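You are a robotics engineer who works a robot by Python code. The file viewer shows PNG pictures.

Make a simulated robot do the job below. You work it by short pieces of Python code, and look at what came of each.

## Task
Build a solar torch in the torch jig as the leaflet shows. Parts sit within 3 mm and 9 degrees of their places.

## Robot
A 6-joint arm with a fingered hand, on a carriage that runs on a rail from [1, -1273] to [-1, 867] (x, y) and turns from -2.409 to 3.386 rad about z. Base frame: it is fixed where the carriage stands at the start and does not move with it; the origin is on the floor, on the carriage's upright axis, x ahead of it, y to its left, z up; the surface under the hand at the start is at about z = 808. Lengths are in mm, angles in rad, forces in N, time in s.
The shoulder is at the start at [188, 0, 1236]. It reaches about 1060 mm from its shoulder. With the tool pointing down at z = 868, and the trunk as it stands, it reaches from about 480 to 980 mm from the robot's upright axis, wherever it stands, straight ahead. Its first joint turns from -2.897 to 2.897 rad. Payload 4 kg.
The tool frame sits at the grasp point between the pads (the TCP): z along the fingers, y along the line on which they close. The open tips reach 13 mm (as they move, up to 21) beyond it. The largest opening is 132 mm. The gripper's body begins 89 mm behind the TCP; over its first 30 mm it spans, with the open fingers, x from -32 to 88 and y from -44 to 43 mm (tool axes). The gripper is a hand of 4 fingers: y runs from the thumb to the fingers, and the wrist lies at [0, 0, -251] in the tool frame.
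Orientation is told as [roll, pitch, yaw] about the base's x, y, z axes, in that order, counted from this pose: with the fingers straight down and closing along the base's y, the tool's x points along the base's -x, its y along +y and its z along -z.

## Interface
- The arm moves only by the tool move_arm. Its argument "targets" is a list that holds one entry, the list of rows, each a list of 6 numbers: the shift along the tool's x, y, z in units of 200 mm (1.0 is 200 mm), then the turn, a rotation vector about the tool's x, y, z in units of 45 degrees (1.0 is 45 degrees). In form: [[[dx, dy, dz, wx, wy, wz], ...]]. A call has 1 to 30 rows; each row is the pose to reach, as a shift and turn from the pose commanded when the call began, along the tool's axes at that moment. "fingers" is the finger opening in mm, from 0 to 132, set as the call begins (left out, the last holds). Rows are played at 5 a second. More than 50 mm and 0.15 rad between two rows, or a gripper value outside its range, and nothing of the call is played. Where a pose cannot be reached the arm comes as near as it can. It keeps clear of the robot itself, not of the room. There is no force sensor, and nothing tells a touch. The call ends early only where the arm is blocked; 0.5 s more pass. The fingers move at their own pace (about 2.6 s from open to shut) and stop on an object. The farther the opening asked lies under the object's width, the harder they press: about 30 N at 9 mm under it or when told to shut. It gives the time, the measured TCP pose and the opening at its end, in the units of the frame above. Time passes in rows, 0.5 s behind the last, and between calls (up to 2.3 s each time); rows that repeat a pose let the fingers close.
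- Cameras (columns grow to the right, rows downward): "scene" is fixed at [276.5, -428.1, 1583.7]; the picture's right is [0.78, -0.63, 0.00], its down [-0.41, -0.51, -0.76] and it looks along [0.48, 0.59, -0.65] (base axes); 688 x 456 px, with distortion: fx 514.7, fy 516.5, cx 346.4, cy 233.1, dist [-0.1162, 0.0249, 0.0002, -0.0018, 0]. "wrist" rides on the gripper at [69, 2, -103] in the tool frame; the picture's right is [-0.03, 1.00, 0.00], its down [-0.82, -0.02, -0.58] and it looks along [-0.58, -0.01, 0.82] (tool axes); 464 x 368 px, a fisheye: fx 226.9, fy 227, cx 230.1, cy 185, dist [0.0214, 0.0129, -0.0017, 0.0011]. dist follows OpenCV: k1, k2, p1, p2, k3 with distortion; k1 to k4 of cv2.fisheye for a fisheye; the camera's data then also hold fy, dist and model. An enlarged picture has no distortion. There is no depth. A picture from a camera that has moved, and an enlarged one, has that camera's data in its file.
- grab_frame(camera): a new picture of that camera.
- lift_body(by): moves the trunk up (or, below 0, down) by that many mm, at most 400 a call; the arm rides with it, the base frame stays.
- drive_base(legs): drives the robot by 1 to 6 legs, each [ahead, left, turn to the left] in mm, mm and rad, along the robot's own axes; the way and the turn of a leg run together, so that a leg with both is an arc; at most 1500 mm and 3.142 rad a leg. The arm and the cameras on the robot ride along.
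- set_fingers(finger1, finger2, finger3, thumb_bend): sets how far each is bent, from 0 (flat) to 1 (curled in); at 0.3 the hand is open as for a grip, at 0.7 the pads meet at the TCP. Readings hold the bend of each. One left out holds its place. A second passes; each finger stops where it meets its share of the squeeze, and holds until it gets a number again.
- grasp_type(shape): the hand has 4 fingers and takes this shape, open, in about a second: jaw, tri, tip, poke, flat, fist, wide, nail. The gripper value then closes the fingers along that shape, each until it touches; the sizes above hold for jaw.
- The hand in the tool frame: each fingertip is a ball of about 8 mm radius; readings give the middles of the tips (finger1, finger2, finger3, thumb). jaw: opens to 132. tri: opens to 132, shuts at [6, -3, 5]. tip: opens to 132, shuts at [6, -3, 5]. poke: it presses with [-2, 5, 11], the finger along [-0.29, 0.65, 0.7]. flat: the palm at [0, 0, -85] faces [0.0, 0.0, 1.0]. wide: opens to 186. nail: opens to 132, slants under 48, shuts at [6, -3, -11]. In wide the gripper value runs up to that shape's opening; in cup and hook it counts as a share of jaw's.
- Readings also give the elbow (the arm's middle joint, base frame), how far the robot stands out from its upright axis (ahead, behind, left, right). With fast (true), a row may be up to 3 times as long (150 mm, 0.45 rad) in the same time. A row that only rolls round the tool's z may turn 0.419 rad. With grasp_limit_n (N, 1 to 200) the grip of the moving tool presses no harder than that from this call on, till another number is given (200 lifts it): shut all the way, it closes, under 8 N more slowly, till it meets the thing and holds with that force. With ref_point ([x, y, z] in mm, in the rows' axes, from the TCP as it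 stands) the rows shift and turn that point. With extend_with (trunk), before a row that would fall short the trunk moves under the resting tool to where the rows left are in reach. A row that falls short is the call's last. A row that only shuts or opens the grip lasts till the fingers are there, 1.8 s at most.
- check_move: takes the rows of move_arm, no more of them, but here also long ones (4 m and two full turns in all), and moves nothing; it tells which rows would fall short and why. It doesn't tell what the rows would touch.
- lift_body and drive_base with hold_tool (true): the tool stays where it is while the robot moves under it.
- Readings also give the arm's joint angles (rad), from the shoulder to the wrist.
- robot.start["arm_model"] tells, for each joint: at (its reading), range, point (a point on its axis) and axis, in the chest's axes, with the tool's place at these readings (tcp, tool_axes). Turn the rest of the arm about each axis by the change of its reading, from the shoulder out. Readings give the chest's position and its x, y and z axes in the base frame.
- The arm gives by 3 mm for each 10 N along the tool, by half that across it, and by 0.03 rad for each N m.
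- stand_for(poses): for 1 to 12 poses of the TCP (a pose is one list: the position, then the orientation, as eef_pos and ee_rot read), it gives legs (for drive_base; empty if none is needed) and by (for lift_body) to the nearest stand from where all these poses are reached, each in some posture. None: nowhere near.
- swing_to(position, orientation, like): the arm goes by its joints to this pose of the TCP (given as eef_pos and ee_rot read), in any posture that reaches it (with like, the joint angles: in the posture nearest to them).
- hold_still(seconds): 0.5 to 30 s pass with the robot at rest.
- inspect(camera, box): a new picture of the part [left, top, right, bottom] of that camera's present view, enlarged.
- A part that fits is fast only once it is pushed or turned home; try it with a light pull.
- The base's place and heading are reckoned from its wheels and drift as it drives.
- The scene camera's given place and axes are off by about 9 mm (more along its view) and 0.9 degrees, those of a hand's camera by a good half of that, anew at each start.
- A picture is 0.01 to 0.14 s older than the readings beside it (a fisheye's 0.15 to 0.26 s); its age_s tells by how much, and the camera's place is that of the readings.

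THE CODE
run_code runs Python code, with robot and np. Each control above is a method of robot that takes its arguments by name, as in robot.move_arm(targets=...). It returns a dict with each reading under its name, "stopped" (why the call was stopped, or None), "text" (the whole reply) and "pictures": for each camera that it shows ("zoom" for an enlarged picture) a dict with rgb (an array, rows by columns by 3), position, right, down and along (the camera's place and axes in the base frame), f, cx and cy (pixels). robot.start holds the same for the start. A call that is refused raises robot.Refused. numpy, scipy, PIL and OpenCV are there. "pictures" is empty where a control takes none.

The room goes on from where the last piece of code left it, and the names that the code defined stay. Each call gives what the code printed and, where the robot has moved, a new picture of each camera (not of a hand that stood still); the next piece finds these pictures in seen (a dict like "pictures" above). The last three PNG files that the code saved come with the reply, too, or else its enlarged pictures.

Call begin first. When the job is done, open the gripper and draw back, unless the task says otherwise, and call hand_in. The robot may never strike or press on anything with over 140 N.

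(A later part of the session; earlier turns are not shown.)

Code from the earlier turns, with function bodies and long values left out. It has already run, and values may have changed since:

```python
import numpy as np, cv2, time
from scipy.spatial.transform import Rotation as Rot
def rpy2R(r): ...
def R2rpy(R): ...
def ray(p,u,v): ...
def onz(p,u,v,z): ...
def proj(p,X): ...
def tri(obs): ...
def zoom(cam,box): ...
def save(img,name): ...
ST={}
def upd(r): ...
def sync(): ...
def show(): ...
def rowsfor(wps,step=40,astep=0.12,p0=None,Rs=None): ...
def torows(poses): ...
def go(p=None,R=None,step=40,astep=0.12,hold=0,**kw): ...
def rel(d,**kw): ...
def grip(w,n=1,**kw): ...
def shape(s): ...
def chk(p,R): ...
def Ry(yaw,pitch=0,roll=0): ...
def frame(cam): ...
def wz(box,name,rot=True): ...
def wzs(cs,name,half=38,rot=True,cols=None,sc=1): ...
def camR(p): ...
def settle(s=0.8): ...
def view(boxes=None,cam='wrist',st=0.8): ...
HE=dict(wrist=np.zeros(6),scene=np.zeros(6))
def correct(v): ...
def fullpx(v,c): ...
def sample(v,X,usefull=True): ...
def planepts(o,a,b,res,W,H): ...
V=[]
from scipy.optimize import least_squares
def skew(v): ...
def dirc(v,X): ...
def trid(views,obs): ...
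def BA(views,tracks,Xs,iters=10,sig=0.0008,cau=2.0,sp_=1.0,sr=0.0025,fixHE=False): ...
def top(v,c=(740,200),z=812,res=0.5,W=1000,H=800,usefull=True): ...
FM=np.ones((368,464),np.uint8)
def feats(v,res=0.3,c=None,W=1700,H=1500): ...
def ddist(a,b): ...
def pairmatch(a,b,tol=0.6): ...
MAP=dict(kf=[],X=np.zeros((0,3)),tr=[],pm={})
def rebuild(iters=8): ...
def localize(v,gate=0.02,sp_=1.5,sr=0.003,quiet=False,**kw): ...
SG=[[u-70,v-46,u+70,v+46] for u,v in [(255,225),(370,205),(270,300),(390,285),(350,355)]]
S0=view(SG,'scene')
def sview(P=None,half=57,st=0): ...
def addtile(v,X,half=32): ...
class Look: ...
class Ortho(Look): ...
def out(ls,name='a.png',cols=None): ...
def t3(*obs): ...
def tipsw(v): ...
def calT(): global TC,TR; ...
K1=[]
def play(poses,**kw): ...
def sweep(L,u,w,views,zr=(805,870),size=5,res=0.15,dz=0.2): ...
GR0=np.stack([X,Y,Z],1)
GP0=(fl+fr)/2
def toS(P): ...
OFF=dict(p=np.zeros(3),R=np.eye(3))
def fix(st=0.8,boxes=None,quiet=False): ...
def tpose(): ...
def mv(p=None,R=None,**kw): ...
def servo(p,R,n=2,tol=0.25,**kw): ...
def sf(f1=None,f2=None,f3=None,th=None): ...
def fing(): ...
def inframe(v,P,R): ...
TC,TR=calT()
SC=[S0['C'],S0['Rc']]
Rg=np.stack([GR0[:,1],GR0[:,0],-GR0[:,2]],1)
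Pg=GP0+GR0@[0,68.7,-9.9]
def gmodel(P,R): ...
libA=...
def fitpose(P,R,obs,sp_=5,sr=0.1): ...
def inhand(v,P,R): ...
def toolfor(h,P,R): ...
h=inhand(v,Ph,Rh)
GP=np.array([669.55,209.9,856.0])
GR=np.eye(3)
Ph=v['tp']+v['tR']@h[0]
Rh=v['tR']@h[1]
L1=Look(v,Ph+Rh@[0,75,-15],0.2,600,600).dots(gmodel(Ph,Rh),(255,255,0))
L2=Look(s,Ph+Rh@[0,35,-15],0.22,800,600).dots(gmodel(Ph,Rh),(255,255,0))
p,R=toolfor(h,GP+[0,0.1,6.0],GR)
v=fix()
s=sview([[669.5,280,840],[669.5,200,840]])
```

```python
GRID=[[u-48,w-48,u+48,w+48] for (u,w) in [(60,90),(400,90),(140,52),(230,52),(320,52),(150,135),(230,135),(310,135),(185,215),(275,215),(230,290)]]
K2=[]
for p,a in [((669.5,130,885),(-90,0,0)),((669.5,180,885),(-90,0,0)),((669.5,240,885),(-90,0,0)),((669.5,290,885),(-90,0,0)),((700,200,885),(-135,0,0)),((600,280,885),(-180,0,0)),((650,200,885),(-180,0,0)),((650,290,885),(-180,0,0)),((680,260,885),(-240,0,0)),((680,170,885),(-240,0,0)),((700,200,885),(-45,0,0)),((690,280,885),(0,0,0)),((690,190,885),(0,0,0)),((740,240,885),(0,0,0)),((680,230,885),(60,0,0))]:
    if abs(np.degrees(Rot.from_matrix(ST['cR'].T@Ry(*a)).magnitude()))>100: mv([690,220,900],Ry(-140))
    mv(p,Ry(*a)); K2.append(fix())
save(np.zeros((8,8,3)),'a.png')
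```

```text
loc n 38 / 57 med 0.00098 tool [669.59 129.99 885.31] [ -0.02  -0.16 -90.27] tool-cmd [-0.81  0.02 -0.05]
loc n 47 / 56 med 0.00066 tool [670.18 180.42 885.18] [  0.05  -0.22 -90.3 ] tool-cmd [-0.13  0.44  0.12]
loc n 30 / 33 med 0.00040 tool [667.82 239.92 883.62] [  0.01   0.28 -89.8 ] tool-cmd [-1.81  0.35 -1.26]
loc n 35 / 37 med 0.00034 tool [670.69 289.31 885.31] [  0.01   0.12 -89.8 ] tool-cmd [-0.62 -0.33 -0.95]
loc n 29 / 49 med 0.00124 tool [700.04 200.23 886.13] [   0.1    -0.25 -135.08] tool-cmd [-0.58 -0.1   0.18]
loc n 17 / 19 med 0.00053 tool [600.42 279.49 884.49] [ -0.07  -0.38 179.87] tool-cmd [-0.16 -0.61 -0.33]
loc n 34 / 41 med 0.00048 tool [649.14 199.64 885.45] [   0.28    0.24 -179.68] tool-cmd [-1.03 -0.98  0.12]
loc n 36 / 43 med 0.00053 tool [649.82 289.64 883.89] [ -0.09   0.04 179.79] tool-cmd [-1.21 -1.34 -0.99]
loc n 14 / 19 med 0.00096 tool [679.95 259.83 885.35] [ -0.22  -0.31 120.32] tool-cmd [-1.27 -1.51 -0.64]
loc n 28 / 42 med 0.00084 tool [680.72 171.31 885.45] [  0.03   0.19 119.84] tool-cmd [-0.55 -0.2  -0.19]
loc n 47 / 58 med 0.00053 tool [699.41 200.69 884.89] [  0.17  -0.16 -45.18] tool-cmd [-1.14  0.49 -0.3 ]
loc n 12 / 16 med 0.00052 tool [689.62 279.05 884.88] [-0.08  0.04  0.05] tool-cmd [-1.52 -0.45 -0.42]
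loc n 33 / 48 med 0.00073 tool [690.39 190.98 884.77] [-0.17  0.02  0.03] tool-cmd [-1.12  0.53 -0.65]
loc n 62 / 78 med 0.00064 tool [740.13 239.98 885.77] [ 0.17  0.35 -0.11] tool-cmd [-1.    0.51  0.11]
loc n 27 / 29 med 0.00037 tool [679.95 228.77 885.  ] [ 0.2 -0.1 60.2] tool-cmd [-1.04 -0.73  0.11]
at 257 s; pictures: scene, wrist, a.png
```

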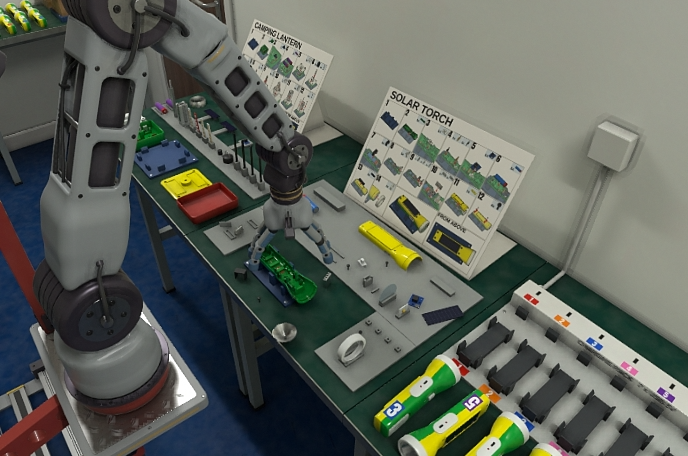

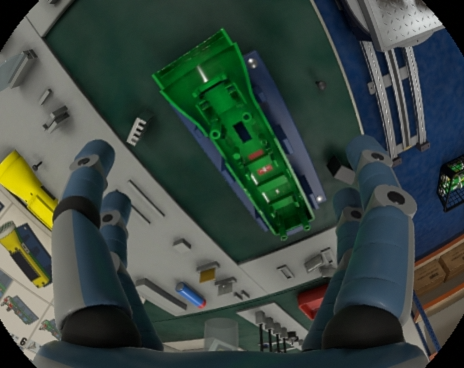

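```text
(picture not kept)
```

```python
K3=[]
for p,a in [((720,420,895),(0,0,0)),((850,400,895),(0,0,0)),((870,300,895),(0,0,0)),((870,170,895),(0,0,0)),((860,50,895),(0,0,0)),((730,50,900),(0,0,0)),((650,130,895),(0,0,0)),((650,280,895),(0,0,0)),
            ((690,380,895),(-90,0,0)),((810,350,895),(-90,0,0)),((860,200,895),(-90,0,0)),((820,90,895),(-90,0,0)),((830,-20,895),(-90,0,0)),((690,0,905),(-90,0,0)),((610,90,895),(-90,0,0)),
            ((640,60,905),(-180,0,0)),((780,50,895),(-180,0,0)),((790,180,895),(-180,0,0)),((780,390,895),(-180,0,0)),((660,410,895),(-180,0,0)),((680,440,895),(-225,0,0)),((800,420,895),(-225,0,0)),((760,200,895),(-235,0,0)),((800,60,895),(-235,0,0))]:
    mv(p,Ry(*a)); K3.append(view(GRID))
mv([780,330,1000],Ry(-150)); S1=view(SG,'scene'); S1['C']=SC[0].copy(); S1['Rc']=SC[1].copy()
save(np.zeros((8,8,3)),'a.png')
```

```text
at 315 s; pictures: scene, wrist, a.png
```

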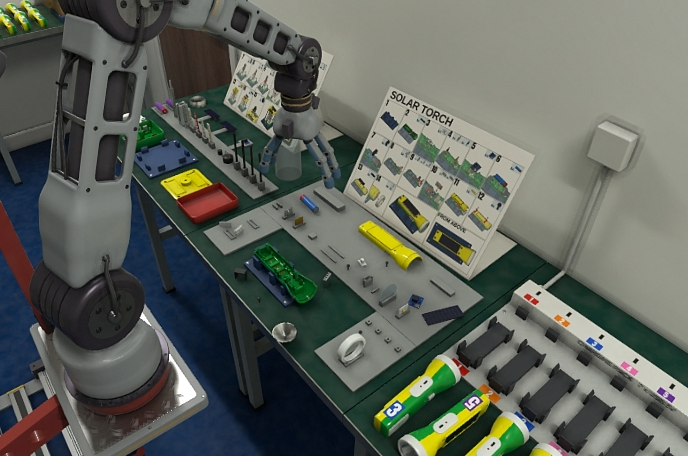

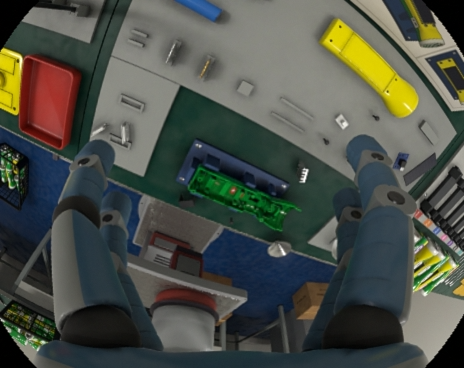

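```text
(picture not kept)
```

```python
import os; print(os.cpu_count())
sift=cv2.SIFT_create(contrastThreshold=0.025)
t=time.time()
for v in K2+K3:
    c=v['C']+v['Rc']@[0,-0.3,1]*150
    feats(v,res=0.22,c=(c[0],c[1]),W=1700,H=1700); localize(v,quiet=True)
feats(S1,c=(740,200))
print(time.time()-t,[ (len(v['fd']),v['ninl']) for v in K2+K3])
MAP['kf']+=K2+K3+[S1]; rebuild(10); print(time.time()-t)
print(HE['scene']*[1,1,1,1e3,1e3,1e3],HE['wrist']*[1,1,1,1e3,1e3,1e3]); calT()
```

```text
2
95.31294345855713 [(1271, 51), (1286, 54), (1466, 28), (1220, 35), (1409, 31), (1488, 17), (1558, 24), (1385, 45), (1457, 19), (1261, 34), (1449, 47), (1106, 18), (948, 33), (835, 49), (1314, 31), (630, 13), (316, 5), (484, 22), (421, 37), (447, 17), (943, 31), (848, 30), (1154, 33), (860, 13), (346, 5), (526, 26), (733, 81), (557, 24), (1042, 37), (1127, 30), (1416, 51), (475, 25), (657, 50), (473, 1), (927, 5), (1269, 10), (600, 6), (984, 41), (592, 46)]
map 1568 med err 0.00037 [230 179 185 144 126 182 140 115 184 138  94  86  99 150 174 282  81  80  74  73  89 114  46  68  21  62  85 180 202 162 112 159 165 119 134 124 114 233 154
 163 199 166  82  31  53 107  67 112 114 139  87  45  54 186  86 122 108 130  72 100   1  74  84  30 111 112 293]
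254.79897904396057
[ -9.35  -2.73 -13.45  15.04  20.15 -15.12] [-0.86 -1.99  1.64  3.77  2.76 -5.03]
[  69.9     0.83 -101.98] [1.22 1.43 0.67]
at 315 s; pictures: none, as the robot has not moved
```

```python
libB=r'''
_DIR={}
def hidirs(v):
    cam=v['cam']
    if cam not in _DIR:
        w=v['full']; k=4 if cam=='wrist' else 5; H,W=w['rgb'].shape[:2]
        U,Vv=np.meshgrid((np.arange(W*k)+0.5)/k-0.5,(np.arange(H*k)+0.5)/k-0.5)
        x=(U-w['cx'])/w['f']; y=(Vv-w['cy'])/w['fy']; d=w['dist']
        if cam=='wrist':
            td=np.hypot(x,y)+1e-9; th=td.copy()
            for i in range(12): th=td/(1+d[0]*th**2+d[1]*th**4+d[2]*th**6+d[3]*th**8)
            s=np.tan(np.minimum(th,1.45))/td; a,b=x*s,y*s
        else:
            a,b=x.copy(),y.copy()
            for i in range(10):
                r2=a*a+b*b; g=1+d[0]*r2+d[1]*r2*r2; a,b=(x-2*d[2]*a*b-d[3]*(r2+2*a*a))/g,(y-d[2]*(r2+2*b*b)-2*d[3]*a*b)/g
        _DIR[cam]=(k,a.astype(np.float32),b.astype(np.float32))
    return _DIR[cam]
def hi(v):
    if 'hi' in v: return v['hi']
    k,a,b=hidirs(v); im=np.zeros(a.shape+(3,),np.float32); ws=np.zeros(a.shape,np.float32)
    base=cv2.resize(v['full']['rgb'],None,fx=k,fy=k,interpolation=cv2.INTER_CUBIC).astype(np.float32)
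    for t in v['tiles']:
        u=np.float32(t['f'])*a+np.float32(t['cx']); w=np.float32(t['f'])*b+np.float32(t['cy']); H,W=t['rgb'].shape[:2]
        e=np.clip(np.minimum(np.minimum(u,W-1-u),np.minimum(w,H-1-w))/25,0,1); ys,xs=np.where(e[::8,::8]>0)
        if not len(ys): continue
        sl=(slice(max(ys.min()*8-8,0),ys.max()*8+8),slice(max(xs.min()*8-8,0),xs.max()*8+8))
        g=cv2.remap(cv2.GaussianBlur(t['rgb'],(0,0),0.7),np.clip(u[sl],-5,2000),np.clip(w[sl],-5,2000),cv2.INTER_LINEAR).astype(np.float32); m=e[sl]>0
        g*=(base[sl][m].mean()+1)/(g[m].mean()+1)
        im[sl]+=g*e[sl][...,None]; ws[sl]+=e[sl]
    al=np.minimum(ws,1)[...,None]; im=al*im/np.maximum(ws,1e-6)[...,None]+(1-al)*base
    v['hi']=(255*np.sqrt(np.clip(im,0,255)/255)).astype(np.uint8); m=(ws>0.3)
    if v['cam']=='wrist' and v['r']['opening']>120: m&=cv2.resize(FM,None,fx=k,fy=k,interpolation=cv2.INTER_NEAREST)>0
    v['hm']=cv2.erode(m[::k,::k].astype(np.uint8),np.ones((7,7)))>0
    return v['hi']
def vis(v,X):
    hi(v); c=(X-v['C'])@v['Rc']; u,w=fullpx(v,c); H,W=v['hm'].shape
    ok=(c[:,2]>1)&(u>0)&(w>0)&(u<W-1)&(w<H-1); ok[ok]=v['hm'][w[ok].astype(int),u[ok].astype(int)]
    d=v['C']-X; return ok&(d[:,2]>0.5*np.linalg.norm(d,axis=1))
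def patches(v,X,n,res=0.25):
    im=hi(v); k=_DIR[v['cam']][0]; g=(planepts([0,0,0],[1,0,0],[0,1,0],res,n,n)@v['Rc']).astype(np.float32); o=[]; c0=((X-v['C'])@v['Rc']).astype(np.float32); ch=30000//n
    for i in range(0,len(X),ch):
        u,w=fullpx(v,(c0[i:i+ch,None,None]+g[None]).reshape(-1,n,3))
        o.append(cv2.remap(im,((u+0.5)*k-0.5).astype(np.float32),((w+0.5)*k-0.5).astype(np.float32),cv2.INTER_LINEAR).reshape(-1,n,n,3))
    return np.concatenate(o) if o else np.zeros((0,n,n,3),np.uint8)
NP=25
def track(T,v,X,k=6,thr=0.85,res=0.25):
    S=patches(v,X,NP+2*k,res); ok=np.zeros(len(X),bool); Y=X.copy()
    for i in range(len(X)):
        m=cv2.matchTemplate(S[i],T[i],cv2.TM_CCOEFF_NORMED); _,pk,_,(a,b)=cv2.minMaxLoc(m)
        if pk<thr or min(a,b)<1 or max(a,b)>2*k-1: continue
        q=m[b-1:b+2,a-1:a+2]; g=np.array([q[1,2]-q[1,0],q[2,1]-q[0,1]])/2; hx=2*q[1,1]-q[1,0]-q[1,2]; hy=2*q[1,1]-q[0,1]-q[2,1]; hxy=-(q[2,2]+q[0,0]-q[0,2]-q[2,0])/4
        tr_=hx+hy; det=hx*hy-hxy*hxy; lm=tr_/2-np.sqrt(max(tr_*tr_/4-det,0))
        if lm<0.012 or lm<0.1*tr_: continue
        d=np.array([hy*g[0]-hxy*g[1],hx*g[1]-hxy*g[0]])/det
        if np.abs(d).max()>1: continue
        Y[i,:2]+=res*(np.array([a,b])-k+d); ok[i]=True
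    return ok,Y
LM=dict(X=np.zeros((0,3)),obs=[],kf=[])
def unit(a): return a/np.linalg.norm(a,axis=-1,keepdims=True)
def grow(i,cands,maxn=250):
    K=LM['kf']; v=K[i]; im=hi(v); k,a,b=_DIR[v['cam']]; m=cv2.resize(v['hm'].astype(np.uint8),None,fx=k,fy=k,interpolation=cv2.INTER_NEAREST)
    for X,ob in zip(LM['X'],LM['obs']):
        if i in ob: u,w=fullpx(v,ob[i]); cv2.circle(m,(int(u*k),int(w*k)),12,0,-1)
    g=cv2.GaussianBlur(im.max(2)//2+im.min(2)//2,(0,0),1.2); P=cv2.goodFeaturesToTrack(g,maxn,0.008,14,mask=m,blockSize=9)
    if P is None: return 0
    P=P[:,0].astype(int); dc=unit(np.stack([a[P[:,1],P[:,0]],b[P[:,1],P[:,0]],np.ones(len(P))],1).astype(float)); dw=dc@v['Rc'].T
    X0=v['C']+dw*((820-v['C'][2])/dw[:,2:]); ok=(dw[:,2]<-0.55)&(X0[:,0]>585)&(X0[:,0]<960)&(X0[:,1]>-110)&(X0[:,1]<520); dc,dw,X0=dc[ok],dw[ok],X0[ok]
    if not len(dc): return 0
    zs=np.arange(801,872,0.5); sc=np.zeros((len(dc),len(zs))); cnt=np.zeros_like(sc); XS=v['C']+dw[:,None]*((zs[None]-v['C'][2])/dw[:,2:])[...,None]
    ang=np.array([np.where(vis(K[j],X0),np.arccos(np.clip((unit(X0-K[j]['C'])*dw).sum(1),-1,1))+0.15*np.abs(np.log(np.linalg.norm(X0-K[j]['C'],axis=1)/K[j]['full']['f']*v['full']['f']/np.linalg.norm(X0-v['C'],axis=1))),9) for j in cands]); ang[ang<0.13]=9
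    pick=(ang<=np.sort(ang,0)[min(3,len(cands)-1)])&(ang<0.8)
    def nz(p): p=p.reshape(len(p),-1,3).astype(np.float32); p-=p.mean(1,keepdims=True); p=p.reshape(len(p),-1); return p/(np.linalg.norm(p,axis=1,keepdims=True)+1e-3)
    A=nz(patches(v,XS.reshape(-1,3),11,0.5)).reshape(len(dc),len(zs),-1)
    for j,pk in zip(cands,pick):
        if pk.any():
            s=(nz(patches(K[j],XS[pk].reshape(-1,3),11,0.5)).reshape(pk.sum(),len(zs),-1)*A[pk]).sum(2); sc[pk]+=np.maximum(s,0)**4; cnt[pk]+=s>0.82
    bz=sc.argmax(1); ar=np.arange(len(dc)); ok=cnt[ar,bz]>=2; X=XS[ar,bz][ok]; dc=dc[ok]; T=patches(v,X,NP); obs=[{i:d} for d in dc]
    for j in cands:
        if j==i: continue
        m=np.where(vis(K[j],X))[0]; ok,Y=track(T[m],K[j],X[m],k=4)
        for a_,y in zip(m[ok],Y[ok]): obs[a_][j]=dirc(K[j],y)
    n=0
    for ob in obs:
        if len(ob)>=3:
            Xn,e=trid(K,list(ob.items()))
            if np.median(e)<0.25: LM['X']=np.vstack([LM['X'],Xn]); LM['obs'].append(ob); n+=1
    return n
def lmBA(iters=6):
    K=LM['kf']; Xs,e,vi,pi=BA(K,[list(o.items()) for o in LM['obs']],LM['X'],iters,sig=0.0003); LM['X']=Xs
    for a,b in zip(vi[e>0.0013],pi[e>0.0013]): LM['obs'][b].pop(a)
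    keep=[k for k,o in enumerate(LM['obs']) if len(o)>=3]; LM['X']=Xs[keep]; LM['obs']=[LM['obs'][k] for k in keep]
    print('LM',len(keep),'obs',len(e),'med %.5f'%np.median(e),np.bincount(vi,minlength=len(K)))
def pnp(v,Y,d,s,C0,R0_,sp_=1.5,sr=0.004):
    x=np.concatenate([v['C']-C0,Rot.from_matrix(R0_.T@v['Rc']).as_rotvec()])
    def f(x): return unit((Y-C0-x[:3])@(R0_@Rot.from_rotvec(x[3:]).as_matrix()))-d
    for sg in s:
        for it in range(3):
            w=1/np.sqrt(1+(np.linalg.norm(f(x),axis=1)/sg/1.5)**2)
            o=least_squares(lambda x:np.concatenate([(f(x)*w[:,None]).ravel()/sg,x[:3]/sp_,x[3:]/sr]),x,x_scale=[1,1,1,.005,.005,.005],method='lm'); x=o.x
    v['C']=C0+x[:3]; v['Rc']=R0_@Rot.from_rotvec(x[3:]).as_matrix(); return np.linalg.norm(f(x),axis=1),np.linalg.inv(o.jac.T@o.jac)
def loc2(v,quiet=False,k0=16):
    K=LM['kf']; X=LM['X']; idx=np.where(vis(v,X))[0]; CK=np.array([k['C'] for k in K]); FK=np.array([k['full']['f'] for k in K]); ref=[]
    for a in idx:
        js=np.array(list(LM['obs'][a])); d=X[a]-CK[js]; L=np.linalg.norm(d,axis=1); d0=X[a]-v['C']; L0=np.linalg.norm(d0)
        ref.append(js[(np.arccos(np.clip(d@d0/L/L0,-1,1))+0.15*np.abs(np.log(L/FK[js]/L0*v['full']['f']))+np.array([K[j] is v for j in js])*9).argmin()])
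    ref=np.array(ref); T=np.zeros((len(idx),NP,NP,3),np.uint8)
    for j in set(ref.tolist()):
        m=ref==j; dw=np.array([LM['obs'][a][j] for a in idx[m]])@K[j]['Rc'].T; T[m]=patches(K[j],K[j]['C']+dw*((X[idx[m],2]-K[j]['C'][2])/dw[:,2])[:,None],NP)
    C0,R0_=v['C'].copy(),v['Rc'].copy()
    for k,s in ((k0,(0.004,0.0015,0.0006)),(4,(0.0006,0.0003))):
        ok,Y=track(T,v,X[idx],k=k,thr=0.82); d=dirc(v,Y[ok])
        if ok.sum()<4: v['ninl']=0; print('no track'); break
        e,cov=pnp(v,X[idx[ok]],d,s,C0,R0_); v['ninl']=int((e<0.0012).sum()); v['lobs']={a:b for a,b,c in zip(idx[ok],d,e) if c<0.0012}
    if v['cam']=='wrist':
        v['tR']=v['Rc']@TR.T; v['tp']=v['C']-v['tR']@TC
        if not quiet and v['ninl']:
            J=np.hstack([np.eye(3),-v['Rc']@skew(-TR.T@TC)]); print('loc %d/%d med %.5f sd %.2f'%(v['ninl'],len(idx),np.median(e),np.sqrt(np.trace(J@cov@J.T))),'tool',v['tp'],np.degrees(R2rpy(v['tR'])),'-cmd',v['tp']-v['cp'])
    elif not quiet: print('scene loc',v['ninl'],np.median(e),v['C']-C0)
    return v
'''
exec(libB); open('lib.py','a').write(libB)
t=time.time()
LM['kf']=K2+K3+[S1]+V+K1+[S0]; nnew=len(K2+K3)+1
for v in LM['kf']: hi(v)
print(time.time()-t)
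allk=list(range(len(LM['kf'])))
print([grow(i,allk) for i in range(6)],time.time()-t)
```

```text
25.9479820728302
[44, 17, 34, 18, 40, 31] 40.497331380844116
at 315 s; pictures: none, as the robot has not moved
```

```python
t=time.time()
print([grow(i,allk,400) for i in range(6,nnew)],time.time()-t)
lmBA(6); print(time.time()-t)
print([grow(i,allk,400) for i in range(nnew)],time.time()-t)
lmBA(8); print(time.time()-t)
print(HE['scene']*[1,1,1,1e3,1e3,1e3],HE['wrist']*[1,1,1,1e3,1e3,1e3]); calT()
```

```text
[24, 27, 7, 31, 27, 24, 25, 31, 9, 23, 12, 24, 58, 40, 30, 17, 6, 17, 16, 24, 41, 36, 16, 7, 26, 19, 27, 1, 12, 8, 6, 13, 13, 11] 91.24466586112976
LM 859 obs 7752 med 0.00030 [141 155 130  97 152 146 118 120 113 119 176 122 135 217 116  96  36  85 147 121 132  98  89 116  79 107 227 128 104  71 111 132 135   1  89  74  50 121 131
 158 199 111 175 163  92 143 109 110 224 183  73  70 130 168 155  98  69  79  94  60 106  56  73  43  64  73 137]
98.06478810310364
[11, 7, 8, 8, 10, 9, 4, 10, 4, 5, 6, 2, 8, 2, 7, 8, 2, 3, 2, 5, 7, 4, 2, 3, 11, 7, 4, 5, 2, 3, 3, 9, 9, 13, 4, 2, 5, 2, 5, 1] 187.29183268547058
LM 1050 obs 8719 med 0.00029 [162 179 153 114 170 173 134 128 133 135 185 133 146 252 126 102  46  93 159 131 141 106  91 129  97 111 246 137 113  81 120 140 147  24 107  86  63 131 129
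 181 228 126 203 179 103 171 137 119 252 201  82  77 143 192 177 108  86  90 105  70 120  68  75  49  75  96 153]
190.59390139579773
[ -9.85  -3.09 -12.86  15.06  20.58 -14.88] [-0.81 -1.78  1.36  3.52  2.79 -4.88]
[  69.88    0.88 -102.33] [1.27 1.53 0.67]
at 315 s; pictures: none, as the robot has not moved
```

```python
libC=r'''
def fix(st=0.8,boxes=None,quiet=False):
    v=view(boxes or GRID,st=st)
    v['Rc']=Rot.from_matrix([v['Rc'],OFF['R']@v['cR']@TR]).mean().as_matrix(); v['C']=(v['C']+v['cp']+OFF['p']+OFF['R']@v['cR']@TC)/2
    loc2(v,quiet=quiet); ST['v']=v
    if v['ninl']>=10: OFF['p']=v['tp']-v['cp']; OFF['R']=v['tR']@v['cR'].T
    else: print('WEAK FIX')
    v.pop('hi',None)
    return v
'''
exec(libC); open('lib.py','a').write(libC)
TC,TR=calT(); SC=[S1['C'].copy(),S1['Rc'].copy()]; print(S1['C']-S0['C'])
shape('jaw'); mv([730,130,890],Ry(-126),fingers=20); grip(20,6); ls=[]; FC=[]
for yaw in (-126,-36):
    mv(None,Ry(yaw)); v=fix(); s=sview([v['tp']]); addtile(v,v['tp'],50); FC.append((v,s))
    T=v['tp']+np.array([[18,18,5],[-18,18,5],[-18,-18,5],[18,-18,5.]])@v['tR'].T
    ls.append(Look(s,v['tp'],0.15,600,480).ball(T,8))
ls.append(Look(v,v['tp'],0.13,600,600).ball(T,8)); fing(); out(ls,cols=2)
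```

```text
[  69.88    0.88 -102.33] [1.27 1.53 0.67]
[0. 0. 0.]
loc 151/630 med 0.00080 sd 0.03 tool [729.17 130.85 889.71] [   0.59    0.05 -126.48] -cmd [-1.87  0.12 -0.18]
loc 137/598 med 0.00052 sd 0.03 tool [729.36 131.13 889.43] [ -0.08   0.23 -35.6 ] -cmd [-1.68  0.41 -0.46]
tips [[17.8, 18.1, 5.0], [-17.5, 18.3, 5.1], [-17.9, -18.4, 5.4], [18.0, -17.8, 5.0]] bend [0.64, 0.64, 0.64, 0.64] open 20.4
at 324 s; pictures: scene, wrist, a.png
```

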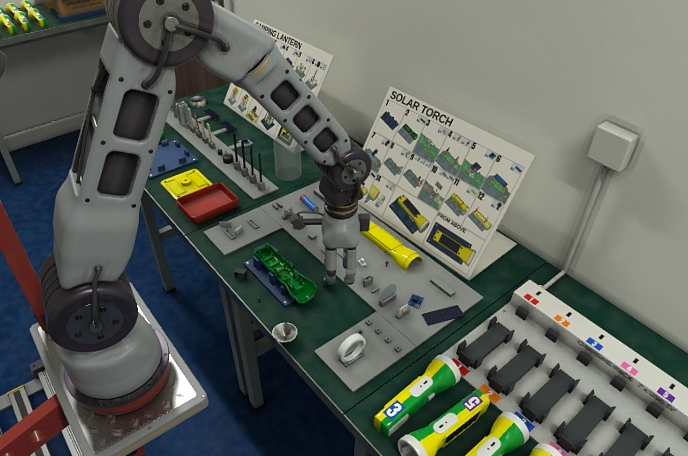

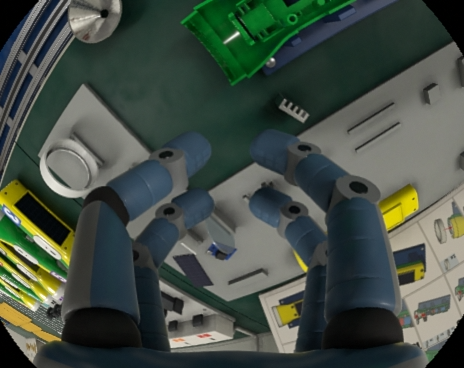

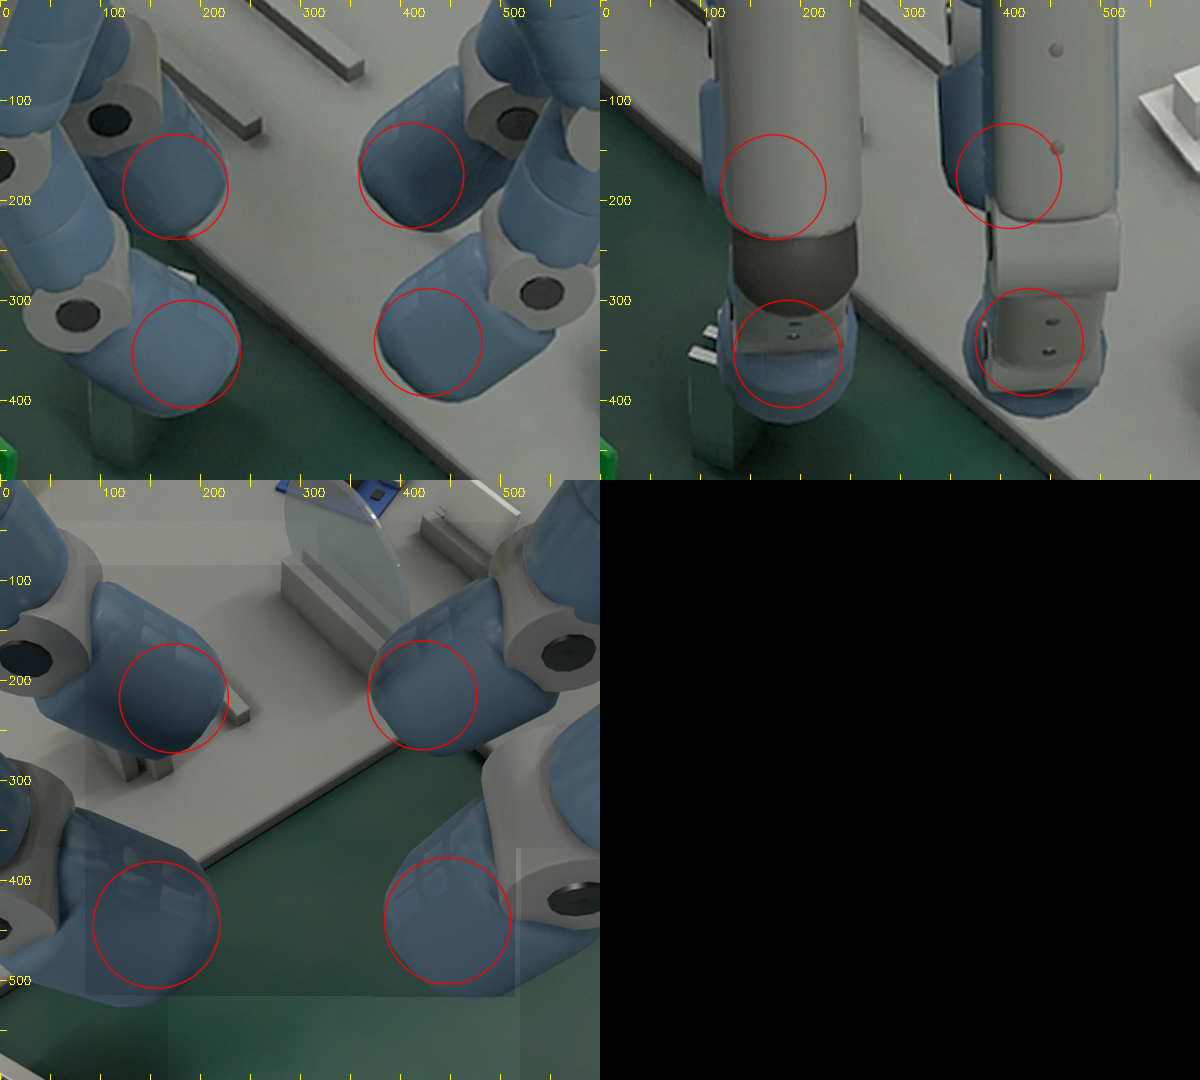

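```python
A=Ortho(K2[0],[669.5,203,843],0.07,1400,800,gam=0.55)
B=Look(K2[6],[669.5,200,838],0.11,700,480,gam=0.55); C=Look(K2[9],[669.5,195,838],0.11,700,480,gam=0.55)
out([A],'a.png'); out([B,C],'b.png'); print(K2[0]['C'],K2[6]['C'],K2[9]['C'])
```

```text
[670.52 200.18 987.48] [718.03 199.83 988.  ] [714.43 111.23 987.96]
at 324 s; pictures: a.png, b.png
```

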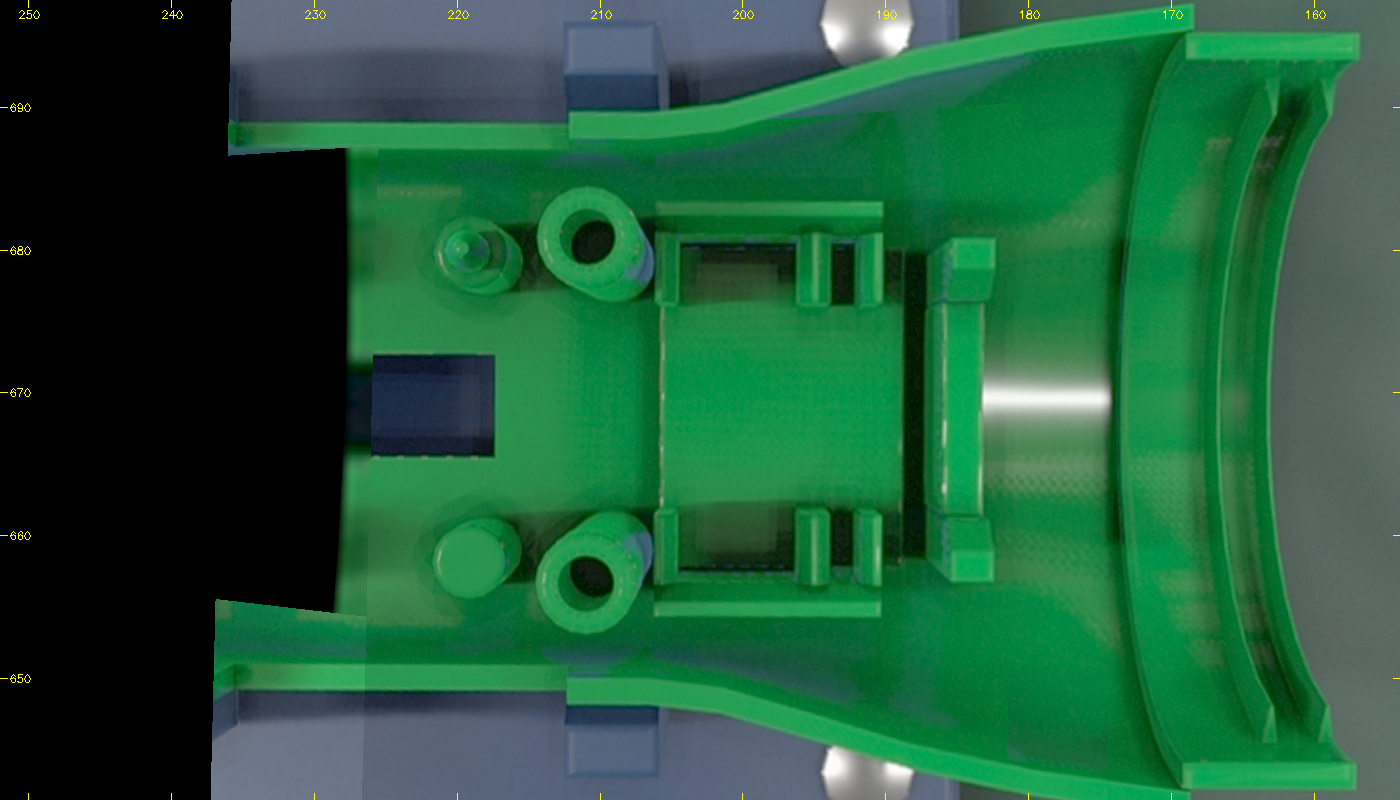

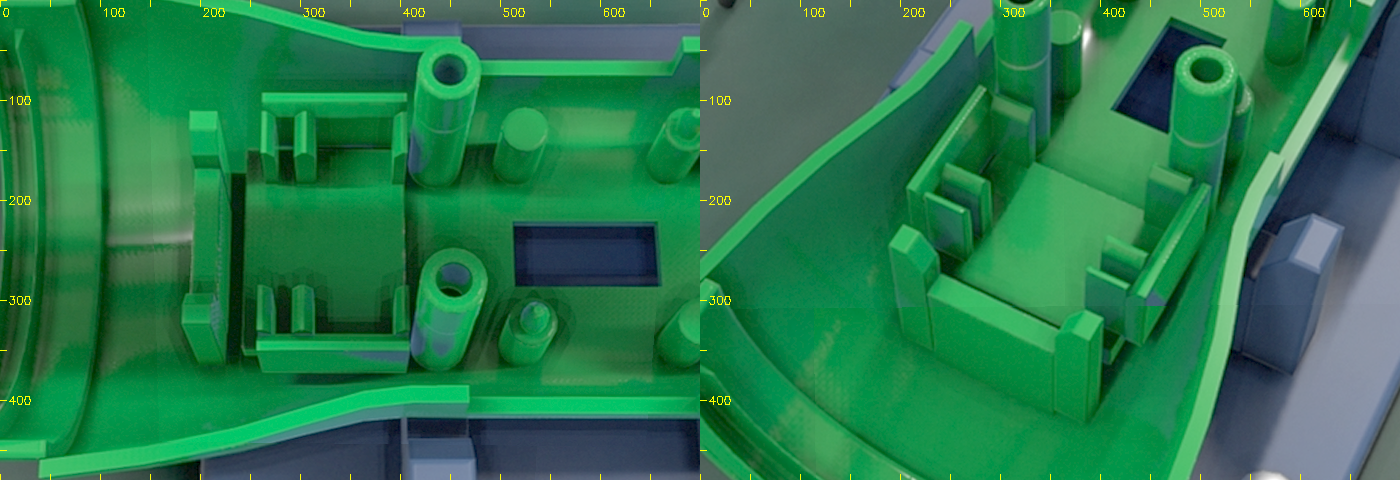

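```python
for n,a,b in [('wall',(881,615),(263,94)),('wall',(656,615),(405,94)),('rib',(814,510),(303,143)),('sad',(983,515),(195,170)),('sad',(947,515),(222,170)),('upr',(993,581),(190,112)),('boss',(470,561),(525,130)),('pin',(463,248),(535,312)),('post',(587,583),(449,68)),('post',(587,236),(454,273)),('rim',(569,112),(468,404)),('hole',(494,353),(513,285)),('hole',(494,457),(513,222)),('neck',(1193,6),(40,475))]:
    print(n,*t3((A,*a),(B,*b)))
print('floor',*t3((B,404,183),(C,335,163)),*t3((B,404,183),(A,663,515)))
A2=Ortho(K2[1],[669.5,240,838],0.07,800,700,gam=0.55); A3=Ortho(K2[2],[669.5,305,838],0.07,600,700,gam=0.55)
B2=Look(K2[7],[669.5,245,838],0.11,700,480,gam=0.55); B3=Look(K2[7],[669.5,300,838],0.11,700,480,gam=0.55)
out([A3,A2],'a.png'); out([B2,B3],'b.png'); print(K2[1]['C'],K2[2]['C'],K2[7]['C'])
```

```text
wall [654.47 190.45 843.47] [0.12 0.12]
wall [654.45 206.09 843.27] [0.06 0.06]
rib [662.07 195.15 847.98] [0.01 0.01]
sad [661.07 182.6  837.47] [0.1 0.1]
sad [661.08 185.43 837.49] [0.3 0.3]
upr [656.92 182.67 844.26] [0.06 0.06]
boss [658.08 219.3  841.62] [0.06 0.06]
pin [679.92 219.08 845.83] [0.09 0.09]
post [658.08 209.84 857.9 ] [0.07 0.07]
post [679.76 209.7  859.42] [0.04 0.04]
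rim [689.33 211.92 845.21] [0.03 0.03]
hole [672.93 218.64 831.63] [0.1 0.1]
hole [665.04 218.91 830.59] [0.05 0.05]
neck [696.47 169.24 846.13] [0.09 0.09]
floor [661.34 206.29 833.17] [0.2 0.2] [660.73 206.15 832.08] [0.19 0.19]
[671.18 250.33 987.28] [668.3  308.73 986.38] [719.59 288.26 986.11]
at 324 s; pictures: a.png, b.png
```

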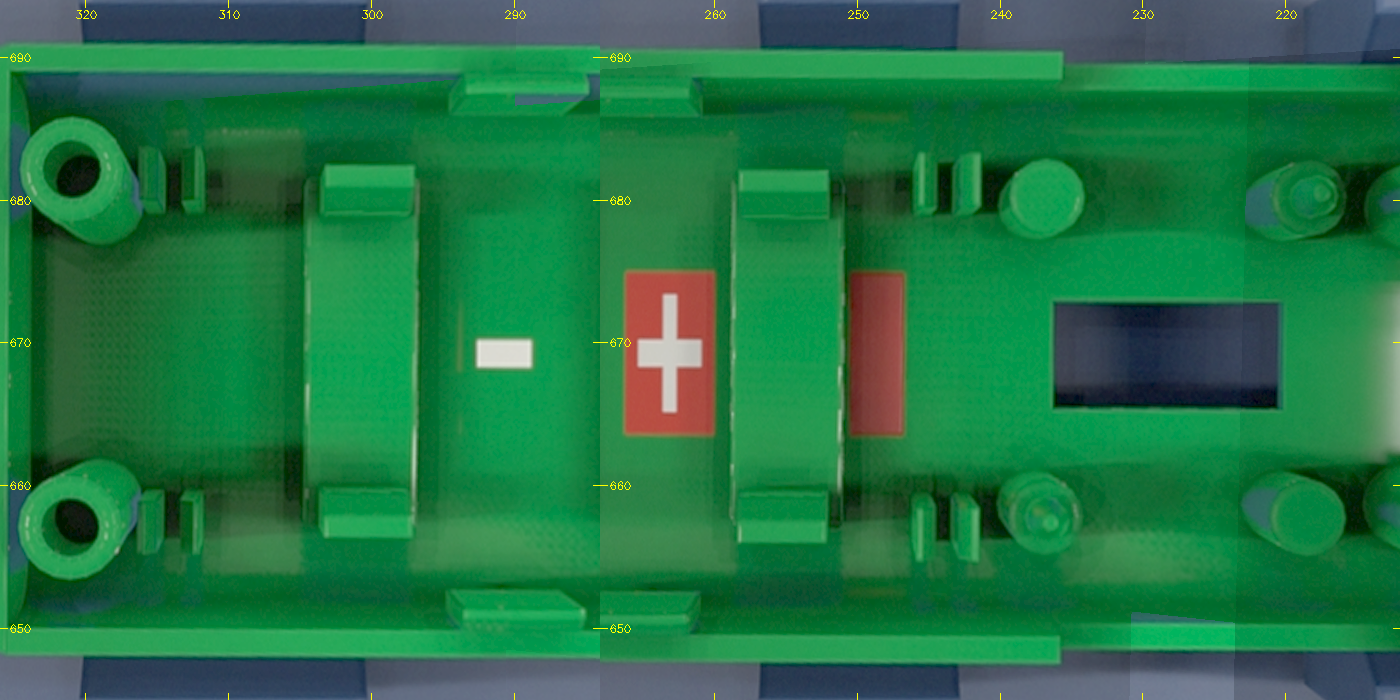

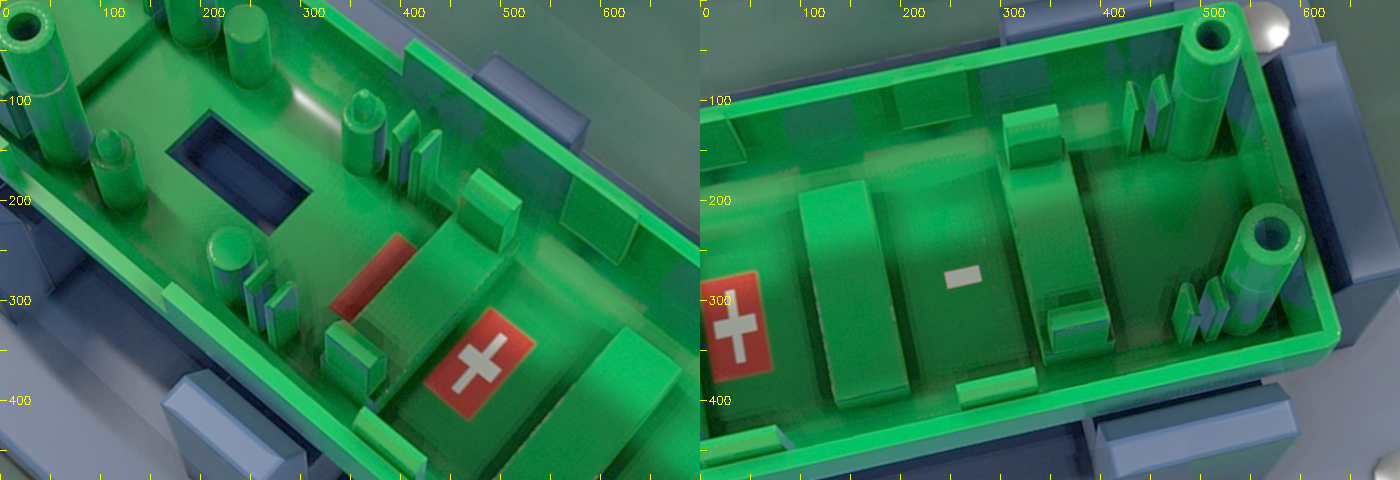

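```python
libD=r'''
def sw(name,L,u,w,views,zr=(805,870),size=5):
    X,e=sweep(L,u,w,views,zr,size); print(name,X,[float(x) for x in e]); return X
'''
exec(libD); open('lib.py','a').write(libD)
KS=K2+[S1]; zr=(825,862)
for n,L,u,w,sz in [('postF-',A,587,583,8),('postF+',A,587,236,8),('postR+',A3,70,165,8),('postR-',A3,70,525,8),('bossF-',A,470,561,6),('bossR+',A2,447,198,6),('pinF+',A,463,248,2.5),('pinR-',A2,451,522,2.5),('plus',A2,69,353,8),('hole',A2,454,302,3),('hole',A2,682,408,3),('rimc',A2,462,51,3),('rimc',A,569,112,3),('rimneck',A,1193,32,4),('rimend',A,1358,33,3),('wall',A,881,615,2.5),('upr',A,993,581,2.5),('sad',A,983,515,2),('clip',A3,414,165,2.5),('clip',A2,229,171,2.5),('block',A3,417,330,3),('rib',A2,325,154,3),('ribR',A3,195,150,3),('ribH',A,814,510,3),('ribL',A,870,510,3),('tab',A3,465,612,3),('ring',A,1270,712,3),('notch',A2,600,66,3)]:
    sw(n,L,u,w,KS,zr,sz)
for n,a,b in [('block',(A3,417,180),(B3,343,363)),('block',(A3,305,526),(B3,369,153)),('ribR',(A3,198,553),(B3,430,82)),('ribR',(A3,198,147),(B3,485,285))]: print(n,*t3(a,b))
```

```text
postF- [658.04 209.81 857.4 ] []
postF+ [679.91 209.81 857.4 ] []
postR+ [680.57 319.45 857.4 ] []
postR- [658.66 319.45 857.4 ] []
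bossF- [658.11 219.2  842.  ] [842.0, 842.0]
bossR+ [679.87 237.04 842.  ] [842.0, 840.6]
pinF+ [679.87 219.07 846.6 ] [846.6, 826.8]
pinR- [658.2  237.18 846.4 ] [845.2, 845.4]
plus [669.17 263.7  831.4 ] [831.2, 831.4, 831.2, 831.4, 831.2, 831.4, 831.2, 831.2, 831.4, 831.2, 831.4]
hole [672.9 235.5 830.8] [832.2, 830.8, 830.8, 830.8, 830.0, 830.0]
hole [665.13 218.77 830.8 ] [829.8, 831.6, 831.2, 831.0, 832.2, 829.8, 831.4, 830.2, 830.8, 830.6, 831.0, 830.8, 828.6, 830.4]
rimc [689.42 236.37 845.6 ] [845.4, 845.6, 845.6, 845.0, 845.6, 845.2, 842.6, 841.8]
rimc [689.31 211.94 845.4 ] [845.6, 853.4, 850.2, 845.4, 845.4, 845.2]
rimneck [694.78 169.03 845.6 ] [845.4, 845.6, 845.6, 846.0, 845.8, 845.6, 845.6, 845.2, 845.8]
rimend [694.71 157.68 845.6 ] [845.8, 845.6, 845.6, 845.6, 846.0, 845.8, 845.6, 845.6, 845.4, 845.8, 844.0]
wall [654.48 190.34 843.6 ] [843.0, 843.4, 843.4, 843.6, 843.2, 843.8, 843.8, 843.8, 843.4, 843.8, 843.2, 843.8, 843.6]
upr [656.97 182.68 844.8 ] [844.8, 844.8]
sad [661.09 182.54 837.8 ] []
clip [681.71 297.57 845.4 ] [845.2, 845.4, 845.0, 845.4, 845.6, 845.4, 845.4, 845.8, 845.4, 845.4, 845.4]
clip [681.46 251.86 845.4 ] [845.2, 845.4, 845.4, 845.6, 845.6, 845.8, 844.8, 845.6]
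block [670.9  296.63 836.2 ] [836.6, 836.2, 836.4, 834.6, 836.4, 836.2, 836.6, 836.2, 836.2, 836.4, 836.2]
rib [682.67 245.43 844.4 ] [831.2, 842.0]
ribR [682.81 312.16 844.4 ] []
ribH [661.79 195.   843.4 ] []
ribL [661.8 191.1 843.6] []
tab [652.44 294.59 849.4 ] []
ring [647.28 162.5  840.8 ] [840.8, 840.8, 840.6, 840.8, 840.4, 840.8]
notch [689.15 226.23 839.6 ] [849.6, 855.0, 836.6, 828.2, 838.4, 838.4, 839.8, 839.8, 839.8, 861.8, 839.6]
block [681.78 296.39 833.31] [0.01 0.01]
block [656.77 304.86 830.52] [0.49 0.49]
ribR [655.88 312.09 844.45] [0.15 0.15]
ribR [682.05 311.31 851.91] [0.52 0.52]
at 324 s; pictures: none, as the robot has not moved
```

```python
libE=r'''
def covers(v,X):
    c=(np.array(X,float)-v['C'])@v['Rc']
    if c[2]<1: return False
    u,w=fullpx(v,c)
    return 0<u<v['hm'].shape[1]-1 and 0<w<v['hm'].shape[0]-1 and v['hm'][int(w),int(u)]
def bestviews(X,views,azs=(0,90,180,270),el=50):
    X=np.array(X,float); c=[v for v in views if covers(v,X)]; o=[]
    def cost(v,d): e=v['C']-X; L=np.linalg.norm(e); return np.arccos(np.clip(e@d/L,-1,1))+0.5*np.log(L/v['full']['f']*(2 if v['cam']=='wrist' else 1)/(1 if v['cam']=='wrist' else 0.5))
    o.append(min(c,key=lambda v:cost(v,np.array([0,0,1.]))))
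    for az in azs:
        a,e=np.radians([az,el]); d=np.array([np.cos(a)*np.cos(e),np.sin(a)*np.cos(e),np.sin(e)]); o.append(min([v for v in c if not any(v is w for w in o)],key=lambda v:cost(v,d)))
    return o
def study(X,azs=(0,90,180),res=0.1,W=350,H=350,views=None,el=45,gam=0.7):
    vs=bestviews(X,views or ALLV,azs,el); print('cams',[tuple((v['C']-X).round().astype(int).tolist()) for v in vs])
    return [Ortho(vs[0],X,res,W,H,gam=gam)]+[Look(v,X,res,W,H,gam=gam) for v in vs[1:]]
'''
exec(libE); open('lib.py','a').write(libE)
ALLV=LM['kf']
SL=study([836,183,815],res=0.09); BR=study([802,365,822],azs=(180,90,270),res=0.11); SPG=study([802,411,822],azs=(180,90,270),res=0.11)
out(SL+BR+SPG,cols=4)
```

```text
cams [(23, -3, 181), (22, 89, 181), (13, 205, 182), (-165, 17, 172)]
cams [(-25, 36, 174), (-131, -7, 166), (7, 54, 175), (-4, -191, 175)]
cams [(7, 8, 175), (-153, 9, 174), (-25, -10, 174), (-4, -110, 174)]
at 324 s; pictures: a.png
```

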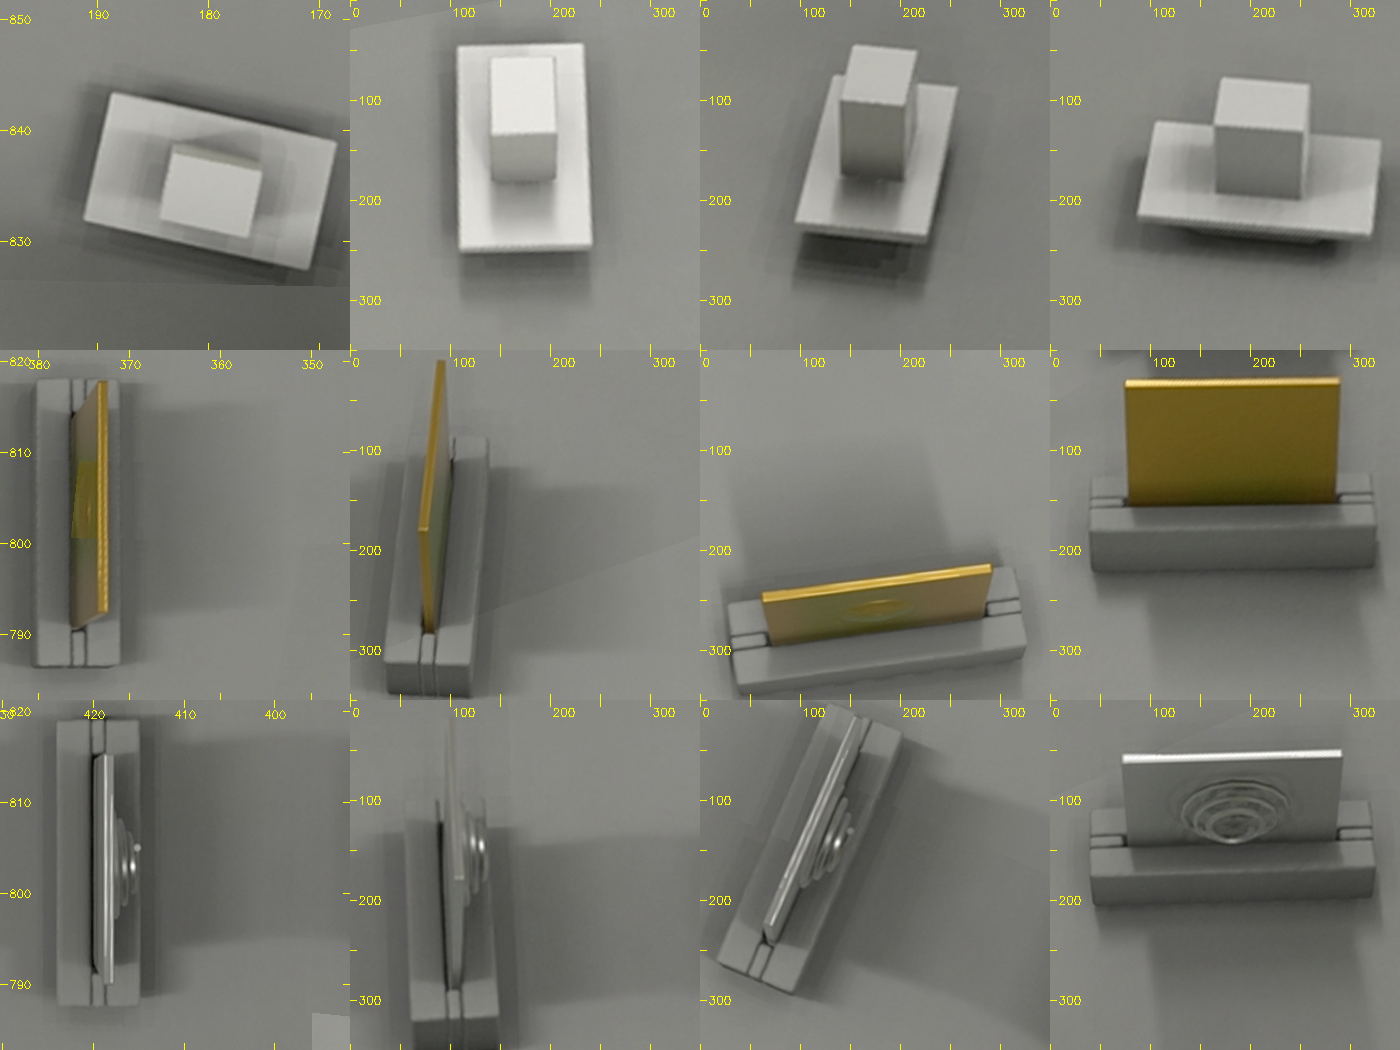

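```python
for a,b in [((111,93),(105,123)),((336,142),(331,141)),((309,269),(321,235)),((84,219),(89,215)),((172,153),(172,78)),((262,172),(259,84)),((249,238),(257,128)),((160,218),(165,122))]: print('slider',*t3((SL[0],*a),(SL[3],*b)))
print('brass',*t3((BR[0],103,32),(BR[3],289,31)),*t3((BR[0],103,260),(BR[3],75,33)),'holder',*t3((BR[0],119,317),(BR[3],41,180)), BR[3].on(43,222,371,1))
print('spring',*t3((SPG[0],109,55),(SPG[3],291,53)),*t3((SPG[0],109,282),(SPG[3],73,58)))
BD=study([845,25,812],res=0.13); BT=study([855,420,818],azs=(180,90,270),res=0.22); STP=study([615,312,818],azs=(0,90,270),res=0.14,gam=0.45)
out(BD+BT+STP,cols=4)
```

```text
slider [843.32 188.69 814.87] [0.03 0.03]
slider [838.9  168.4  814.84] [0.05 0.05]
slider [827.47 170.89 814.82] [0.01 0.01]
slider [831.97 191.1  814.85] [0.05 0.05]
slider [838.98 182.99 824.2 ] [0.08 0.08]
slider [837.37 175.38 824.25] [0.01 0.01]
slider [831.75 176.38 824.46] [0.12 0.12]
slider [833.45 184.1  824.31] [0. 0.]
brass [814.83 374.79 834.12] [0.04 0.04] [791.43 374.81 834.26] [0.1 0.1] holder [786.81 370.22 816.68] [0.21 0.21] [786.96 371.   809.41]
spring [814.72 418.29 834.05] [0.02 0.02] [791.48 418.29 834.26] [0.04 0.04]
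cams [(-7, -21, 185), (3, 27, 185), (14, 155, 184), (-186, 29, 189)]
cams [(-6, -32, 179), (-206, 0, 178), (-46, -1, 179), (-57, -119, 178)]
cams [(5, -32, 169), (155, 5, 189), (34, 108, 178), (6, -120, 169)]
at 324 s; pictures: a.png
```

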